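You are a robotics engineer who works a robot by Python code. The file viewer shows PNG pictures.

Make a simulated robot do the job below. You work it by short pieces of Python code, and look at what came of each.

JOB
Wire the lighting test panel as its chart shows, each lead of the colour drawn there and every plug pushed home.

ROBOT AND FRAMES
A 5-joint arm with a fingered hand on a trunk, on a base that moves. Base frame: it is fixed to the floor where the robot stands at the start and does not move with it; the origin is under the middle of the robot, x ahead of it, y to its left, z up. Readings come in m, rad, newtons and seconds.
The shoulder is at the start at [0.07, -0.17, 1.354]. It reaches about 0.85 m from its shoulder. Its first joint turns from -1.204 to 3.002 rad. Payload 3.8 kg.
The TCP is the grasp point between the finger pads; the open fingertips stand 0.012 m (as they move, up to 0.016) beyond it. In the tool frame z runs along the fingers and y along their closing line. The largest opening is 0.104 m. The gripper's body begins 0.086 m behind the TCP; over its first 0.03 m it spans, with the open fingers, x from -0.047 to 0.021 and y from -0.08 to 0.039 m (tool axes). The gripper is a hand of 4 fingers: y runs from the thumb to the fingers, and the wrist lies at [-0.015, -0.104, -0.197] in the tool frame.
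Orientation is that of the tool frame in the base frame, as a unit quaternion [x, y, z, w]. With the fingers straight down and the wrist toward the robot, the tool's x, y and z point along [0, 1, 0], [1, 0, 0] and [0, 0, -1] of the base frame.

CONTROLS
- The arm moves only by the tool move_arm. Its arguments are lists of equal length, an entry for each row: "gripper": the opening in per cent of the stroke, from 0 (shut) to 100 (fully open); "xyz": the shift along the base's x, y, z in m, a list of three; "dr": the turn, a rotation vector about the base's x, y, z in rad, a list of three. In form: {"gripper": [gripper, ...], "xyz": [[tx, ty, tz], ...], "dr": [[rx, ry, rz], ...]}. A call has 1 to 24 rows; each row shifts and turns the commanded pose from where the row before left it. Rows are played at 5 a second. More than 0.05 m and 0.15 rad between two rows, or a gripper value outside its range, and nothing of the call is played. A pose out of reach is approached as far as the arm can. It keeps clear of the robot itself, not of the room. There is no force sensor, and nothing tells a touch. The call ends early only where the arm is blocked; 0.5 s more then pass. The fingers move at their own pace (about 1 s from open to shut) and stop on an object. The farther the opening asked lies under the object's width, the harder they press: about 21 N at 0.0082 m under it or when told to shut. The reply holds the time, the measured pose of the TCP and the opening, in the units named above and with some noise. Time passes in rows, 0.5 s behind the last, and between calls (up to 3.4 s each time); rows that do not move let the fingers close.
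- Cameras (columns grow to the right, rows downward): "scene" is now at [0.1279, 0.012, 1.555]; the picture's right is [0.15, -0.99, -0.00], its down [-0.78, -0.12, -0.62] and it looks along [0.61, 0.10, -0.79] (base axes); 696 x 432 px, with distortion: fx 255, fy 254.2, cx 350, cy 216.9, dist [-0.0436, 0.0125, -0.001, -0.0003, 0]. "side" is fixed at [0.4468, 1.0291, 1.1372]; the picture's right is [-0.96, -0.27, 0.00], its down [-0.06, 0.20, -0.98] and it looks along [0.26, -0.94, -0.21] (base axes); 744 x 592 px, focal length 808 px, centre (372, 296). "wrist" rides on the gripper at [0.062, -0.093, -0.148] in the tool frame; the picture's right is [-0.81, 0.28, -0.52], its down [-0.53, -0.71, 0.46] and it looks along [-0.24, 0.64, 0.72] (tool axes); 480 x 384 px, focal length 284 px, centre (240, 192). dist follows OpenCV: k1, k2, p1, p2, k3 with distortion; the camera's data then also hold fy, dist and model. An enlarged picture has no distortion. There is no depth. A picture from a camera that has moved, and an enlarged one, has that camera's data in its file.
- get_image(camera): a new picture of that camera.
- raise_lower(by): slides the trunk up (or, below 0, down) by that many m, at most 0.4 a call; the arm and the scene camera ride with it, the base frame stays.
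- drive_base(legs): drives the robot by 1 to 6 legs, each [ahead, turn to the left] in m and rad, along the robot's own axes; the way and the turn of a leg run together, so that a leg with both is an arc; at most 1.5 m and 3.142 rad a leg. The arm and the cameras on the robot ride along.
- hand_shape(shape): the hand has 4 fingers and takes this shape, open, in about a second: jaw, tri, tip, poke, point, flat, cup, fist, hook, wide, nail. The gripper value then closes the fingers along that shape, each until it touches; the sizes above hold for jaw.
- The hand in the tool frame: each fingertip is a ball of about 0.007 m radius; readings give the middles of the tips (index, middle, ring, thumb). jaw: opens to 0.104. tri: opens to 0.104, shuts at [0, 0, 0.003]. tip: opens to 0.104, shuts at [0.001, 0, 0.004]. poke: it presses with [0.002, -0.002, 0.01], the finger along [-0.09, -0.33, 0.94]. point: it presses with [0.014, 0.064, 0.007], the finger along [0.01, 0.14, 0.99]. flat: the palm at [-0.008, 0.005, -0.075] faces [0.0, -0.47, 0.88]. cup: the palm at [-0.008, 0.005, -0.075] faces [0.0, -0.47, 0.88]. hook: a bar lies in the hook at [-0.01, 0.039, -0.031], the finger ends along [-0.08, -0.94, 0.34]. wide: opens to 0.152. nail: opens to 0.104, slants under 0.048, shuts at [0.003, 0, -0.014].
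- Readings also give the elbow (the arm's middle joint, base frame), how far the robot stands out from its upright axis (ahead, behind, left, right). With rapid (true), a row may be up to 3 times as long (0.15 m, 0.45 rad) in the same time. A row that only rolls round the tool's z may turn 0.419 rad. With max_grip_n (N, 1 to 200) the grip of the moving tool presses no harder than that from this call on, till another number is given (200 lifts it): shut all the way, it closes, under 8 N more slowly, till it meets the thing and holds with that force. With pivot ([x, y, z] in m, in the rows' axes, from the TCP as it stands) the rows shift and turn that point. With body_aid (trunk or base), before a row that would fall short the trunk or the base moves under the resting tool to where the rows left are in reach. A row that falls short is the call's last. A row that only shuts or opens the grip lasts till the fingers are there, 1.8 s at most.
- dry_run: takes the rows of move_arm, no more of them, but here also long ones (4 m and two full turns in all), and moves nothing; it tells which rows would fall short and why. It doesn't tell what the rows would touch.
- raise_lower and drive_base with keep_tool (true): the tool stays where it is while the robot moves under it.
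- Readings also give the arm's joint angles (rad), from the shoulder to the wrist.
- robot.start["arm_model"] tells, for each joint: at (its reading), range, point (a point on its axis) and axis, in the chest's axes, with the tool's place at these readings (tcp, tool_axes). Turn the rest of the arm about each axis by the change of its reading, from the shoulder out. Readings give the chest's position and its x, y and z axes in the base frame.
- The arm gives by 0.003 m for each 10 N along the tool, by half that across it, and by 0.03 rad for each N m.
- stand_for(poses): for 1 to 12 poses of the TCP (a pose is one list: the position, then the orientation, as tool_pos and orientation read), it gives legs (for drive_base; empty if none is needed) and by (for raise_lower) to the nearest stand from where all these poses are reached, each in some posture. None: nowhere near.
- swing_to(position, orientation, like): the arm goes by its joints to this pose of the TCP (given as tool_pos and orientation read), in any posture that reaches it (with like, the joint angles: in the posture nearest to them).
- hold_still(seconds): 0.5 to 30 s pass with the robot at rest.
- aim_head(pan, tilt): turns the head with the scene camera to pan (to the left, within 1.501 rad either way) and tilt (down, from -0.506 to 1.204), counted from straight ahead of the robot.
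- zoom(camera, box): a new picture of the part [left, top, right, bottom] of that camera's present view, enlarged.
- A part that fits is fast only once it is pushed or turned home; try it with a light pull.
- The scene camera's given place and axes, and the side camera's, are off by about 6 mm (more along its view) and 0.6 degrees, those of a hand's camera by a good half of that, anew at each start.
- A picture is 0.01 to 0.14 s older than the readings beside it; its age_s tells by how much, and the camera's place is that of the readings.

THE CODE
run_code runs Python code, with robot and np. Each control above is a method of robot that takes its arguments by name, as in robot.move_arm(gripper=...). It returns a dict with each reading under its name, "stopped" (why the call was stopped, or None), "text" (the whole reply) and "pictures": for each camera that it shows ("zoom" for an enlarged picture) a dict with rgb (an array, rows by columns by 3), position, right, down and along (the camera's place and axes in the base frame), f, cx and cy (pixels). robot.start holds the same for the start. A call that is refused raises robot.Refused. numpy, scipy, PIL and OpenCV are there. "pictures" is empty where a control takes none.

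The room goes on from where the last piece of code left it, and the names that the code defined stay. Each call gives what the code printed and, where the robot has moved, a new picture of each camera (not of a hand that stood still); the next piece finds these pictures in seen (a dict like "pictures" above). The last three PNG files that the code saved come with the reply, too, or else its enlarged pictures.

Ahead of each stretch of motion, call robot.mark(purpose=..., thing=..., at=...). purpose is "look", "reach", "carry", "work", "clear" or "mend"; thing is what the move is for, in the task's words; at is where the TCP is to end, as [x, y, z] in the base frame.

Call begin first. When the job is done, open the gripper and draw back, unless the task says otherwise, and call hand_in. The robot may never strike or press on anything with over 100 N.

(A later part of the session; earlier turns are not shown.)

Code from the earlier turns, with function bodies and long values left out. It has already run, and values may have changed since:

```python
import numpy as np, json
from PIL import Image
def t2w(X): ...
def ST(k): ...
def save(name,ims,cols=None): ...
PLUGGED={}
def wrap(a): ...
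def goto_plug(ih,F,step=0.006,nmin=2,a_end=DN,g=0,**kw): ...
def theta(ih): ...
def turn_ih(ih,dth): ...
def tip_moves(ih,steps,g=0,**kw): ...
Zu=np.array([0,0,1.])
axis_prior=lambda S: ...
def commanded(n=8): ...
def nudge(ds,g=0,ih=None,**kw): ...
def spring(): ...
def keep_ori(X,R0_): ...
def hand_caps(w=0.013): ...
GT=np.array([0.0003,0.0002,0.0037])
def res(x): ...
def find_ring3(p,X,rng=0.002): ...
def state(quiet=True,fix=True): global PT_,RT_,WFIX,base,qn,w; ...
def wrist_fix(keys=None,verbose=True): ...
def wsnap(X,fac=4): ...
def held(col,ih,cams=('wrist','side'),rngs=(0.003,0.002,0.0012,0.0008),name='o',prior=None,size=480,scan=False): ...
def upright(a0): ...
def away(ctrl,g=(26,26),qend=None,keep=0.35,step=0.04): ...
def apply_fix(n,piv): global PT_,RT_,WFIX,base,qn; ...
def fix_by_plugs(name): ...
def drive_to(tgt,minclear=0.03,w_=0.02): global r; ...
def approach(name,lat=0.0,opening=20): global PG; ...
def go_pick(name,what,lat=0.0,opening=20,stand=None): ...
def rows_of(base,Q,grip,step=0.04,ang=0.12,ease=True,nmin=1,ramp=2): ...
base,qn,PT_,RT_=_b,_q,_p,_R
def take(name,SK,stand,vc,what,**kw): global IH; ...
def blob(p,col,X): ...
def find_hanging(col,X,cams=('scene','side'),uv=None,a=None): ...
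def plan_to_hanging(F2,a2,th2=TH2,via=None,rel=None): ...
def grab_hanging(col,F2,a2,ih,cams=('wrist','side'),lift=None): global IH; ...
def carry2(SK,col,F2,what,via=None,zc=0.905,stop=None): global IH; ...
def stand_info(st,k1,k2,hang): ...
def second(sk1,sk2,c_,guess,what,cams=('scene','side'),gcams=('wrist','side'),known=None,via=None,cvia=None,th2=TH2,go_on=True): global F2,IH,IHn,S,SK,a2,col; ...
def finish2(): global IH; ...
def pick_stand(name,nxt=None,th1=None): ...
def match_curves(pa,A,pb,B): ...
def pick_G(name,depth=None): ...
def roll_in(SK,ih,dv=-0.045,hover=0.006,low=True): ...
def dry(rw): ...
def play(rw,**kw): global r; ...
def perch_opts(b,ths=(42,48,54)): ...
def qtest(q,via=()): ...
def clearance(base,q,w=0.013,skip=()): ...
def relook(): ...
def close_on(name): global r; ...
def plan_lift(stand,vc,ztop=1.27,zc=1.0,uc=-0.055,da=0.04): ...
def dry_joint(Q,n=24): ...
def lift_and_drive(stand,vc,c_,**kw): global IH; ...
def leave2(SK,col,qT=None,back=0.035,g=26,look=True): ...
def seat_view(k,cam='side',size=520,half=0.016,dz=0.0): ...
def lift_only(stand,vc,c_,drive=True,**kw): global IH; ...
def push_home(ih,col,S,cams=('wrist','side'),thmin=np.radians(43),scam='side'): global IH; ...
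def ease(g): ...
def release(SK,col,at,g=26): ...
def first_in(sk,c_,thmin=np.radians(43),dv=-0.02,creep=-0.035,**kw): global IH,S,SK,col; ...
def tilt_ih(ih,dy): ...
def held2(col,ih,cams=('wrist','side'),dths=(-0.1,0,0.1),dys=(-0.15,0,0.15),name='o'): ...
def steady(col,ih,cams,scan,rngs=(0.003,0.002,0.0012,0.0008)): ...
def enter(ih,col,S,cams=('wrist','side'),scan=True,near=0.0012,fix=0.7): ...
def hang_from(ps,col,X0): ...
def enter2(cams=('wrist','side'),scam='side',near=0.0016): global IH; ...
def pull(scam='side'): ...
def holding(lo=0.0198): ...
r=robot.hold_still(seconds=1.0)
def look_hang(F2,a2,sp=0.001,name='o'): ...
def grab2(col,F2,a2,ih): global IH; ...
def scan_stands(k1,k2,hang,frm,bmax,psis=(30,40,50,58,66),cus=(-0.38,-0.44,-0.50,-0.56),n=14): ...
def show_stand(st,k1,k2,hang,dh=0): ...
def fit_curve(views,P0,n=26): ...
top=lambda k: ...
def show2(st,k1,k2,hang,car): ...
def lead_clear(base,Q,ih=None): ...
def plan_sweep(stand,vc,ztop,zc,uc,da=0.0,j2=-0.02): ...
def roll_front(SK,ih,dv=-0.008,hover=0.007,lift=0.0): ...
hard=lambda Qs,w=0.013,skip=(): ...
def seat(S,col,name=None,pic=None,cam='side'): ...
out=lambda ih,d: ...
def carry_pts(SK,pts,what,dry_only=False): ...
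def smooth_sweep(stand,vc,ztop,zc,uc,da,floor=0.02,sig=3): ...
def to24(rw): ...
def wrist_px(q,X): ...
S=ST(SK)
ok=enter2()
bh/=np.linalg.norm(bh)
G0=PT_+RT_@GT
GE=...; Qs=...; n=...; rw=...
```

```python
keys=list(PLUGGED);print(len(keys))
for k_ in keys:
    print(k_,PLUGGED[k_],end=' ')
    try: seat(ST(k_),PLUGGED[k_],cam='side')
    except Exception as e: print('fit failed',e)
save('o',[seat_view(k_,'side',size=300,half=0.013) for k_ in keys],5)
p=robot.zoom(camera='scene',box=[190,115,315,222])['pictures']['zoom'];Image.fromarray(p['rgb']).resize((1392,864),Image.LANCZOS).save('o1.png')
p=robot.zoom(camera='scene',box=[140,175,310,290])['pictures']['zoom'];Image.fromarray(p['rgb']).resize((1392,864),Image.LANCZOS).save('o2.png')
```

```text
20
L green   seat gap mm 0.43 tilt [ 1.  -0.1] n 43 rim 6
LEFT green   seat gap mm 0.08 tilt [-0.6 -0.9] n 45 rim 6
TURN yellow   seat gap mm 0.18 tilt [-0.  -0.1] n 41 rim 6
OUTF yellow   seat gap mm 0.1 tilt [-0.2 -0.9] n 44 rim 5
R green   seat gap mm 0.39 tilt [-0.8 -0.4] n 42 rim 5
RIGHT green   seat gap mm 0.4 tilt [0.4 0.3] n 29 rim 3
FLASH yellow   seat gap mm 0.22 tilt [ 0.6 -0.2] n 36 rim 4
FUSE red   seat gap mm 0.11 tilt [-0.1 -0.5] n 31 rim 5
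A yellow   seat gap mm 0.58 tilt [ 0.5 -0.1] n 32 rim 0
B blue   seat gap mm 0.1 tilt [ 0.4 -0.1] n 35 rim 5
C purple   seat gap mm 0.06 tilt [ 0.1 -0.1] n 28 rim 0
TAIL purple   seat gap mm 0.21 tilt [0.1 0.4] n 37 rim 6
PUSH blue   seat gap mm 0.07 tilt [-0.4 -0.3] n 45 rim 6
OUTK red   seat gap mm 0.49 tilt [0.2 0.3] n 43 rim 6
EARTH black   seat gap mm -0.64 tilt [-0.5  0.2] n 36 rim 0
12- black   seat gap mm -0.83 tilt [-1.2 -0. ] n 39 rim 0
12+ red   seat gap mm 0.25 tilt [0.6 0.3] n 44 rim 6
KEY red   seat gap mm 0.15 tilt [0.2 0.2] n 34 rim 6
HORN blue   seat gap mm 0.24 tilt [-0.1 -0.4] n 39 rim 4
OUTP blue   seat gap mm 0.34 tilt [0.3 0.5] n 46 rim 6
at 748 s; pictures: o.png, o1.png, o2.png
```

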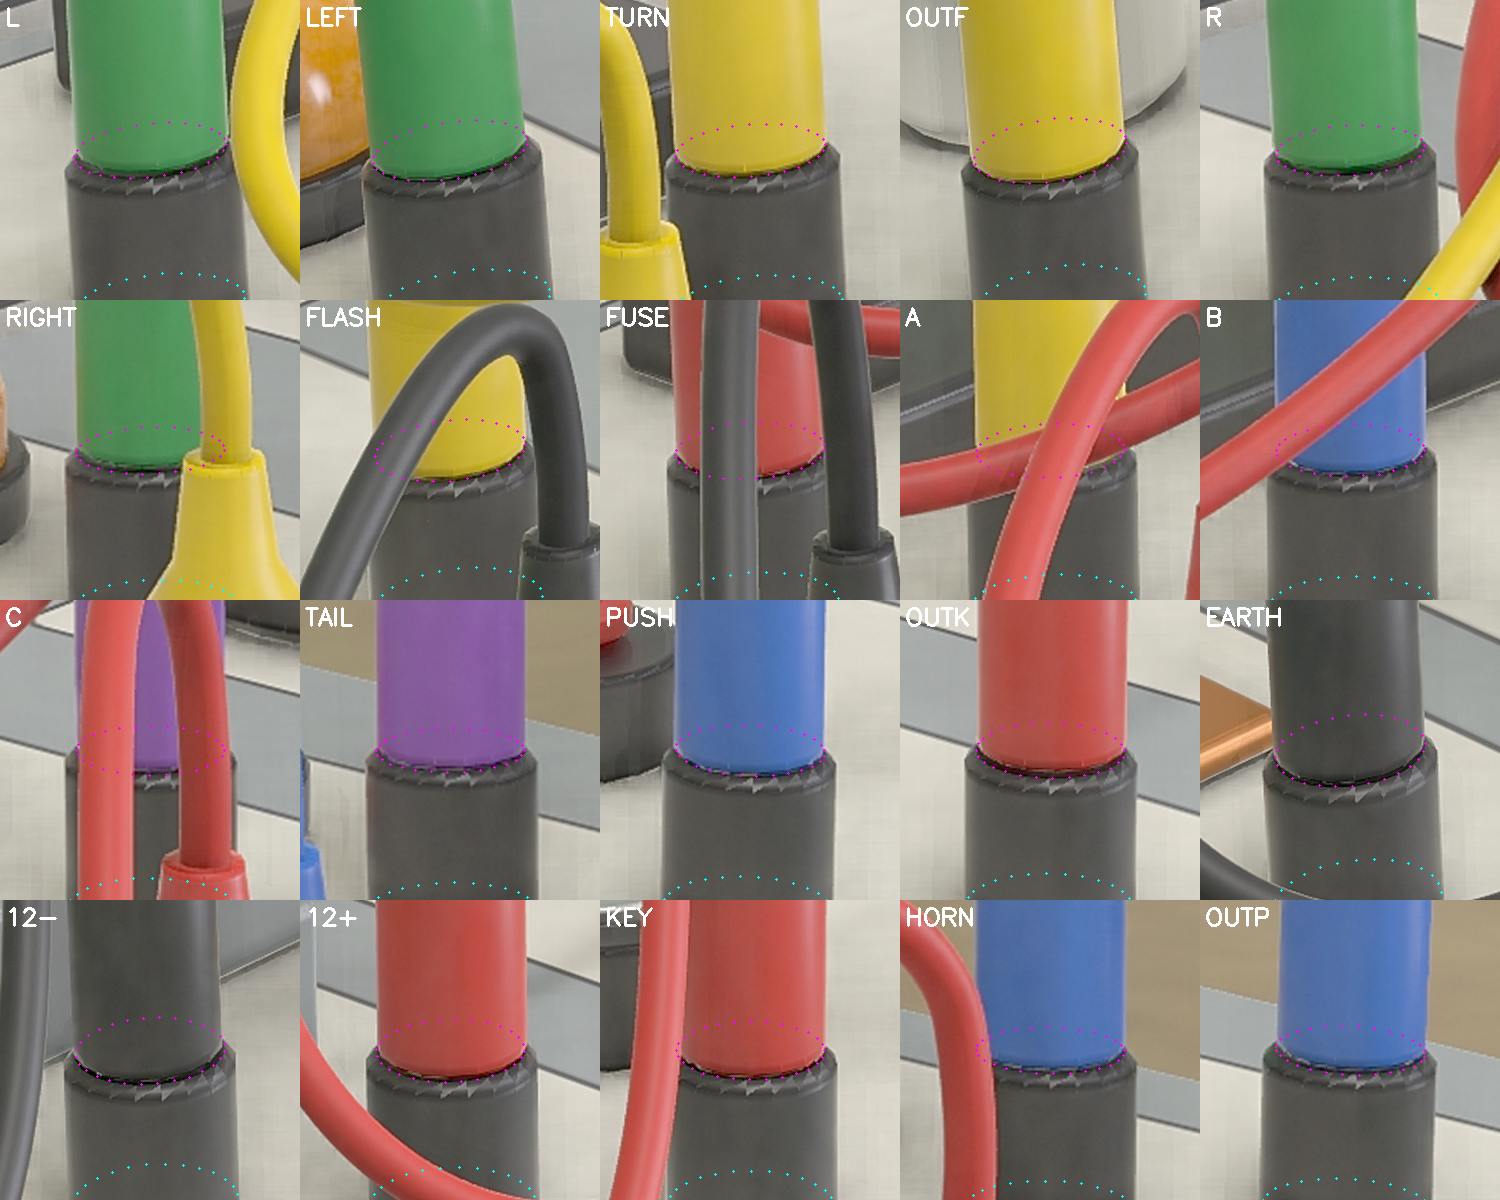

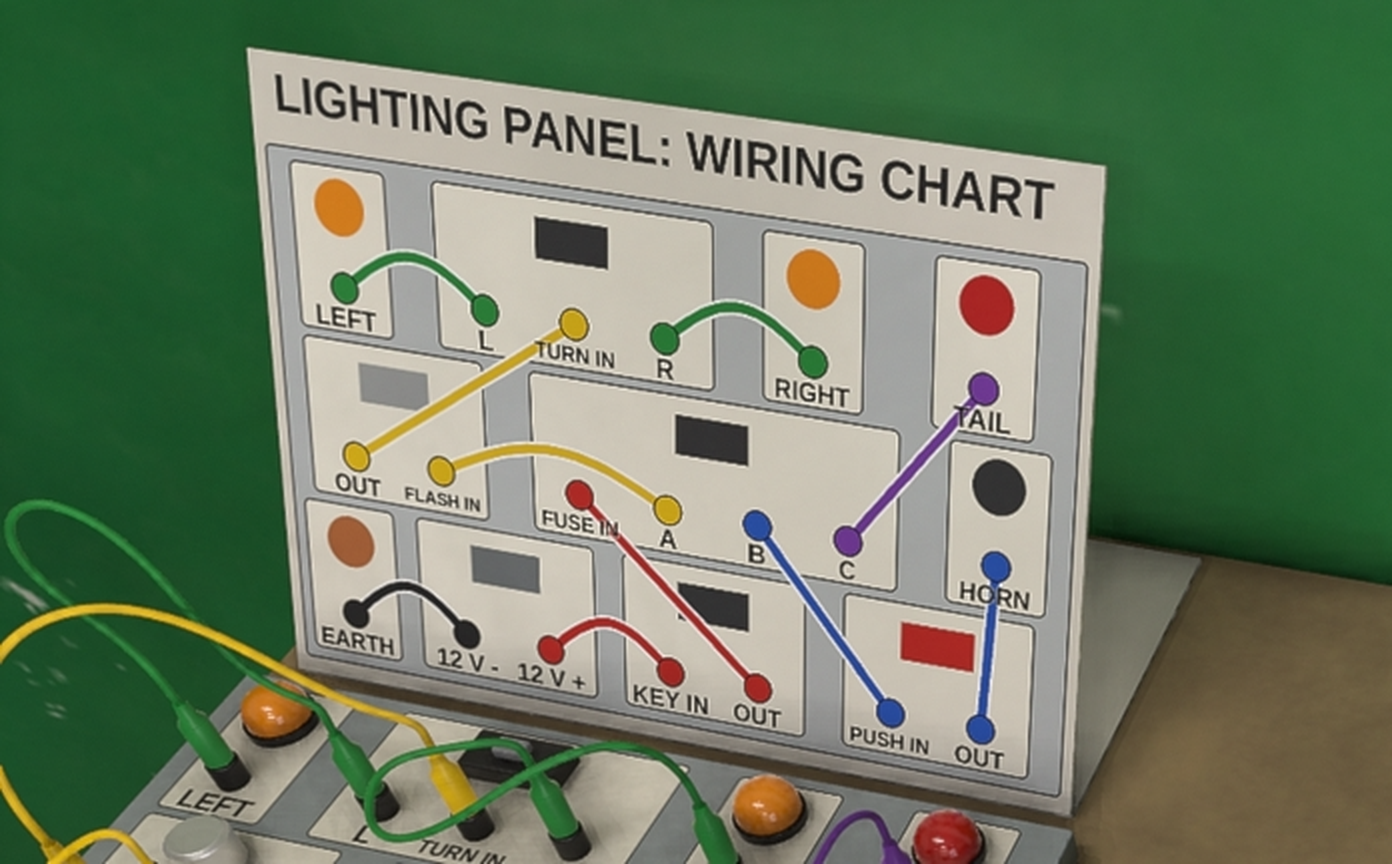

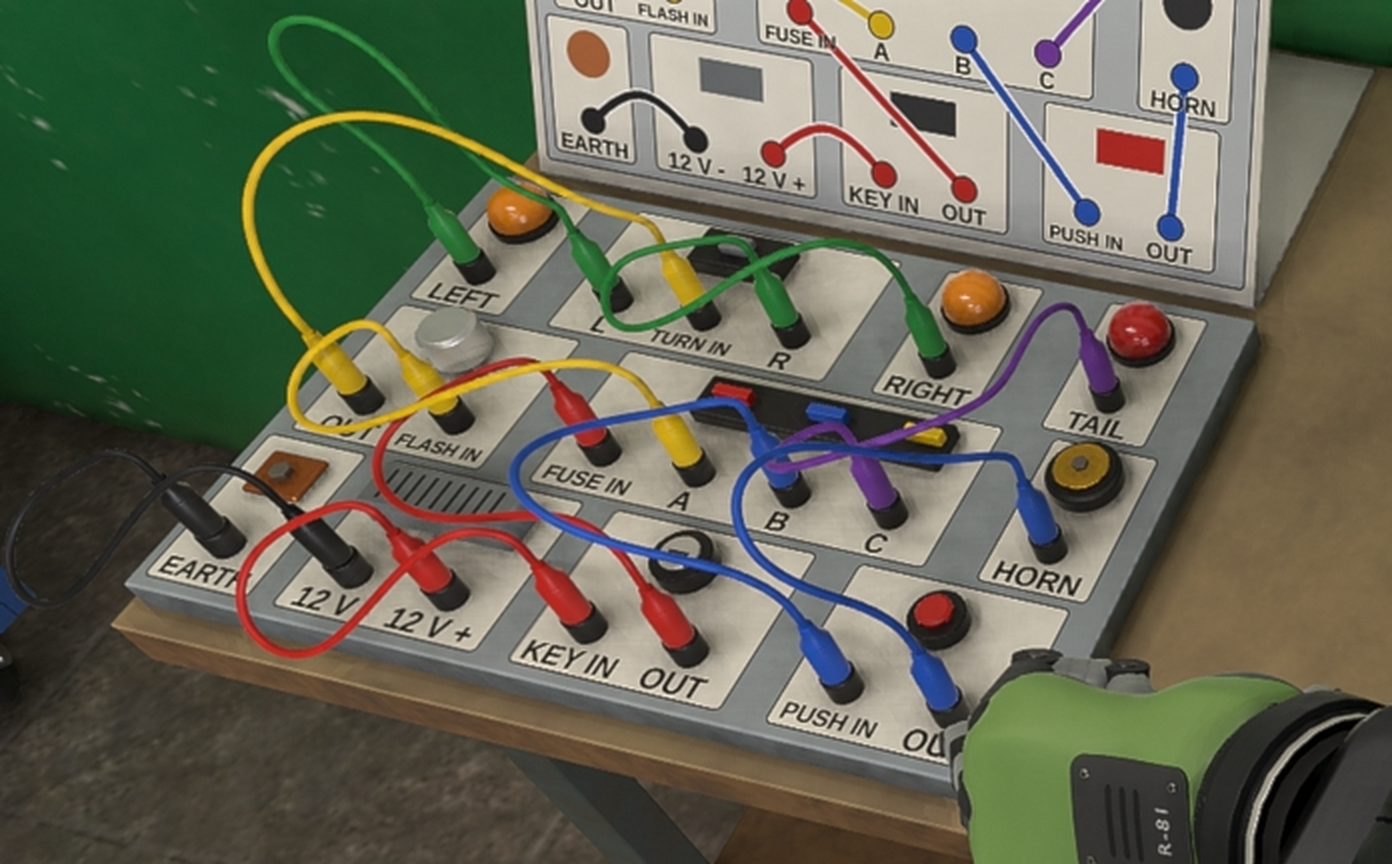

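```python
state(False)
save('o',[seat_view(k_,c_,size=380,half=0.016) for c_ in ('scene','wrist') for k_ in ('FUSE','A','B','C')],4)
for k_ in ('FUSE','A','B','C'):
    print(k_,end=' ');seat(ST(k_),PLUGGED[k_],cam='scene')
```

```text
t 748.3 base [-0.3665 -0.0517  1.243   1.3577] q [-0.443  0.251  2.477 -0.998 -0.742] pinch [-0.0207  0.2479  1.0006] w 0.101 tips [0.0004, 0.056, 0.002] [0.0001, -0.0588, 0.0011]
FUSE   seat gap mm -0.26 tilt [1.1 0.1] n 33 rim 5
A   seat gap mm -0.42 tilt [ 0.3 -0.1] n 29 rim 6
B   seat gap mm -0.39 tilt [ 0.4 -1. ] n 29 rim 5
C   seat gap mm -0.08 tilt [ 0.2 -1. ] n 36 rim 6
at 748 s; pictures: o.png
```

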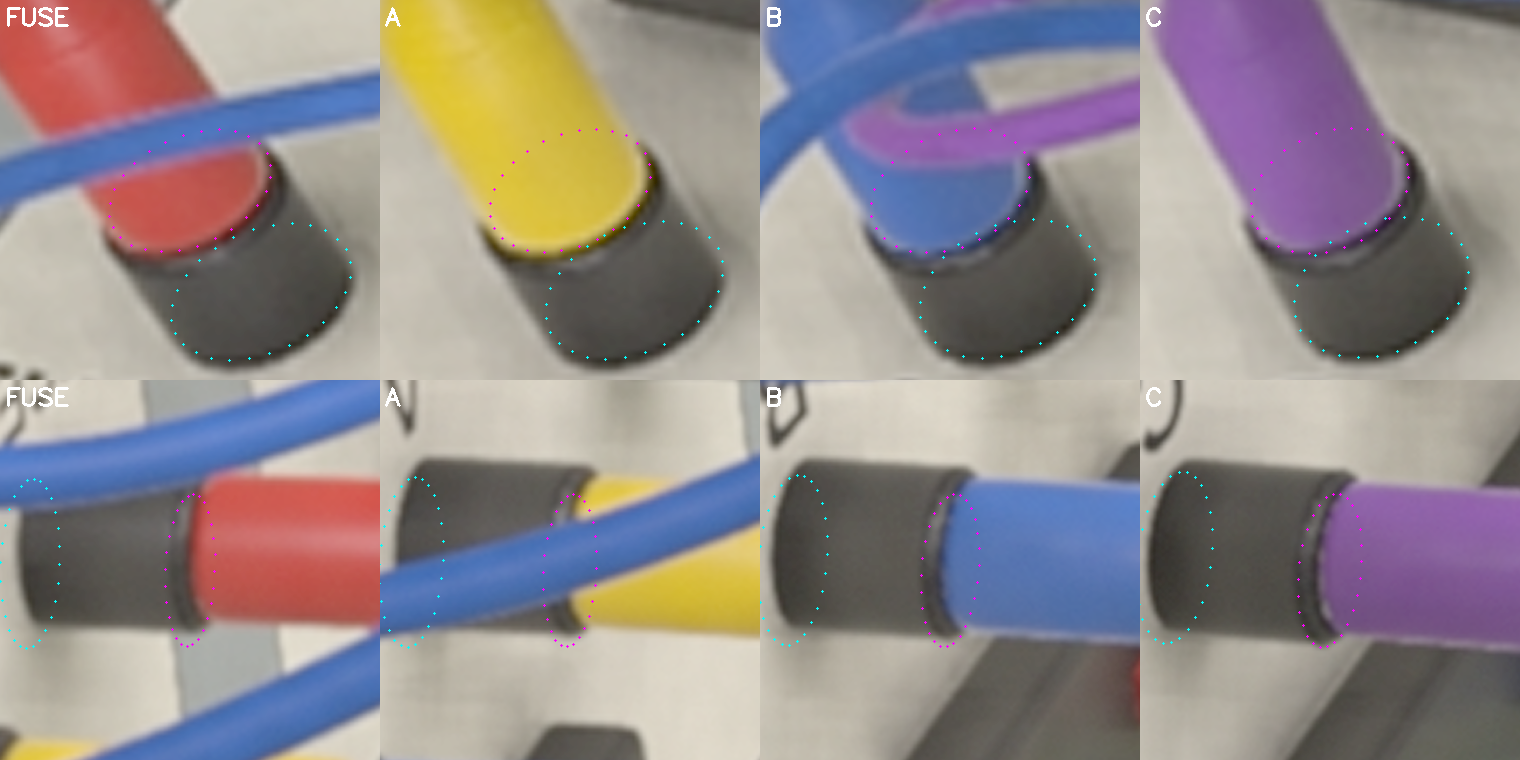

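Request:
hand_in()

```text
Handed in.
```

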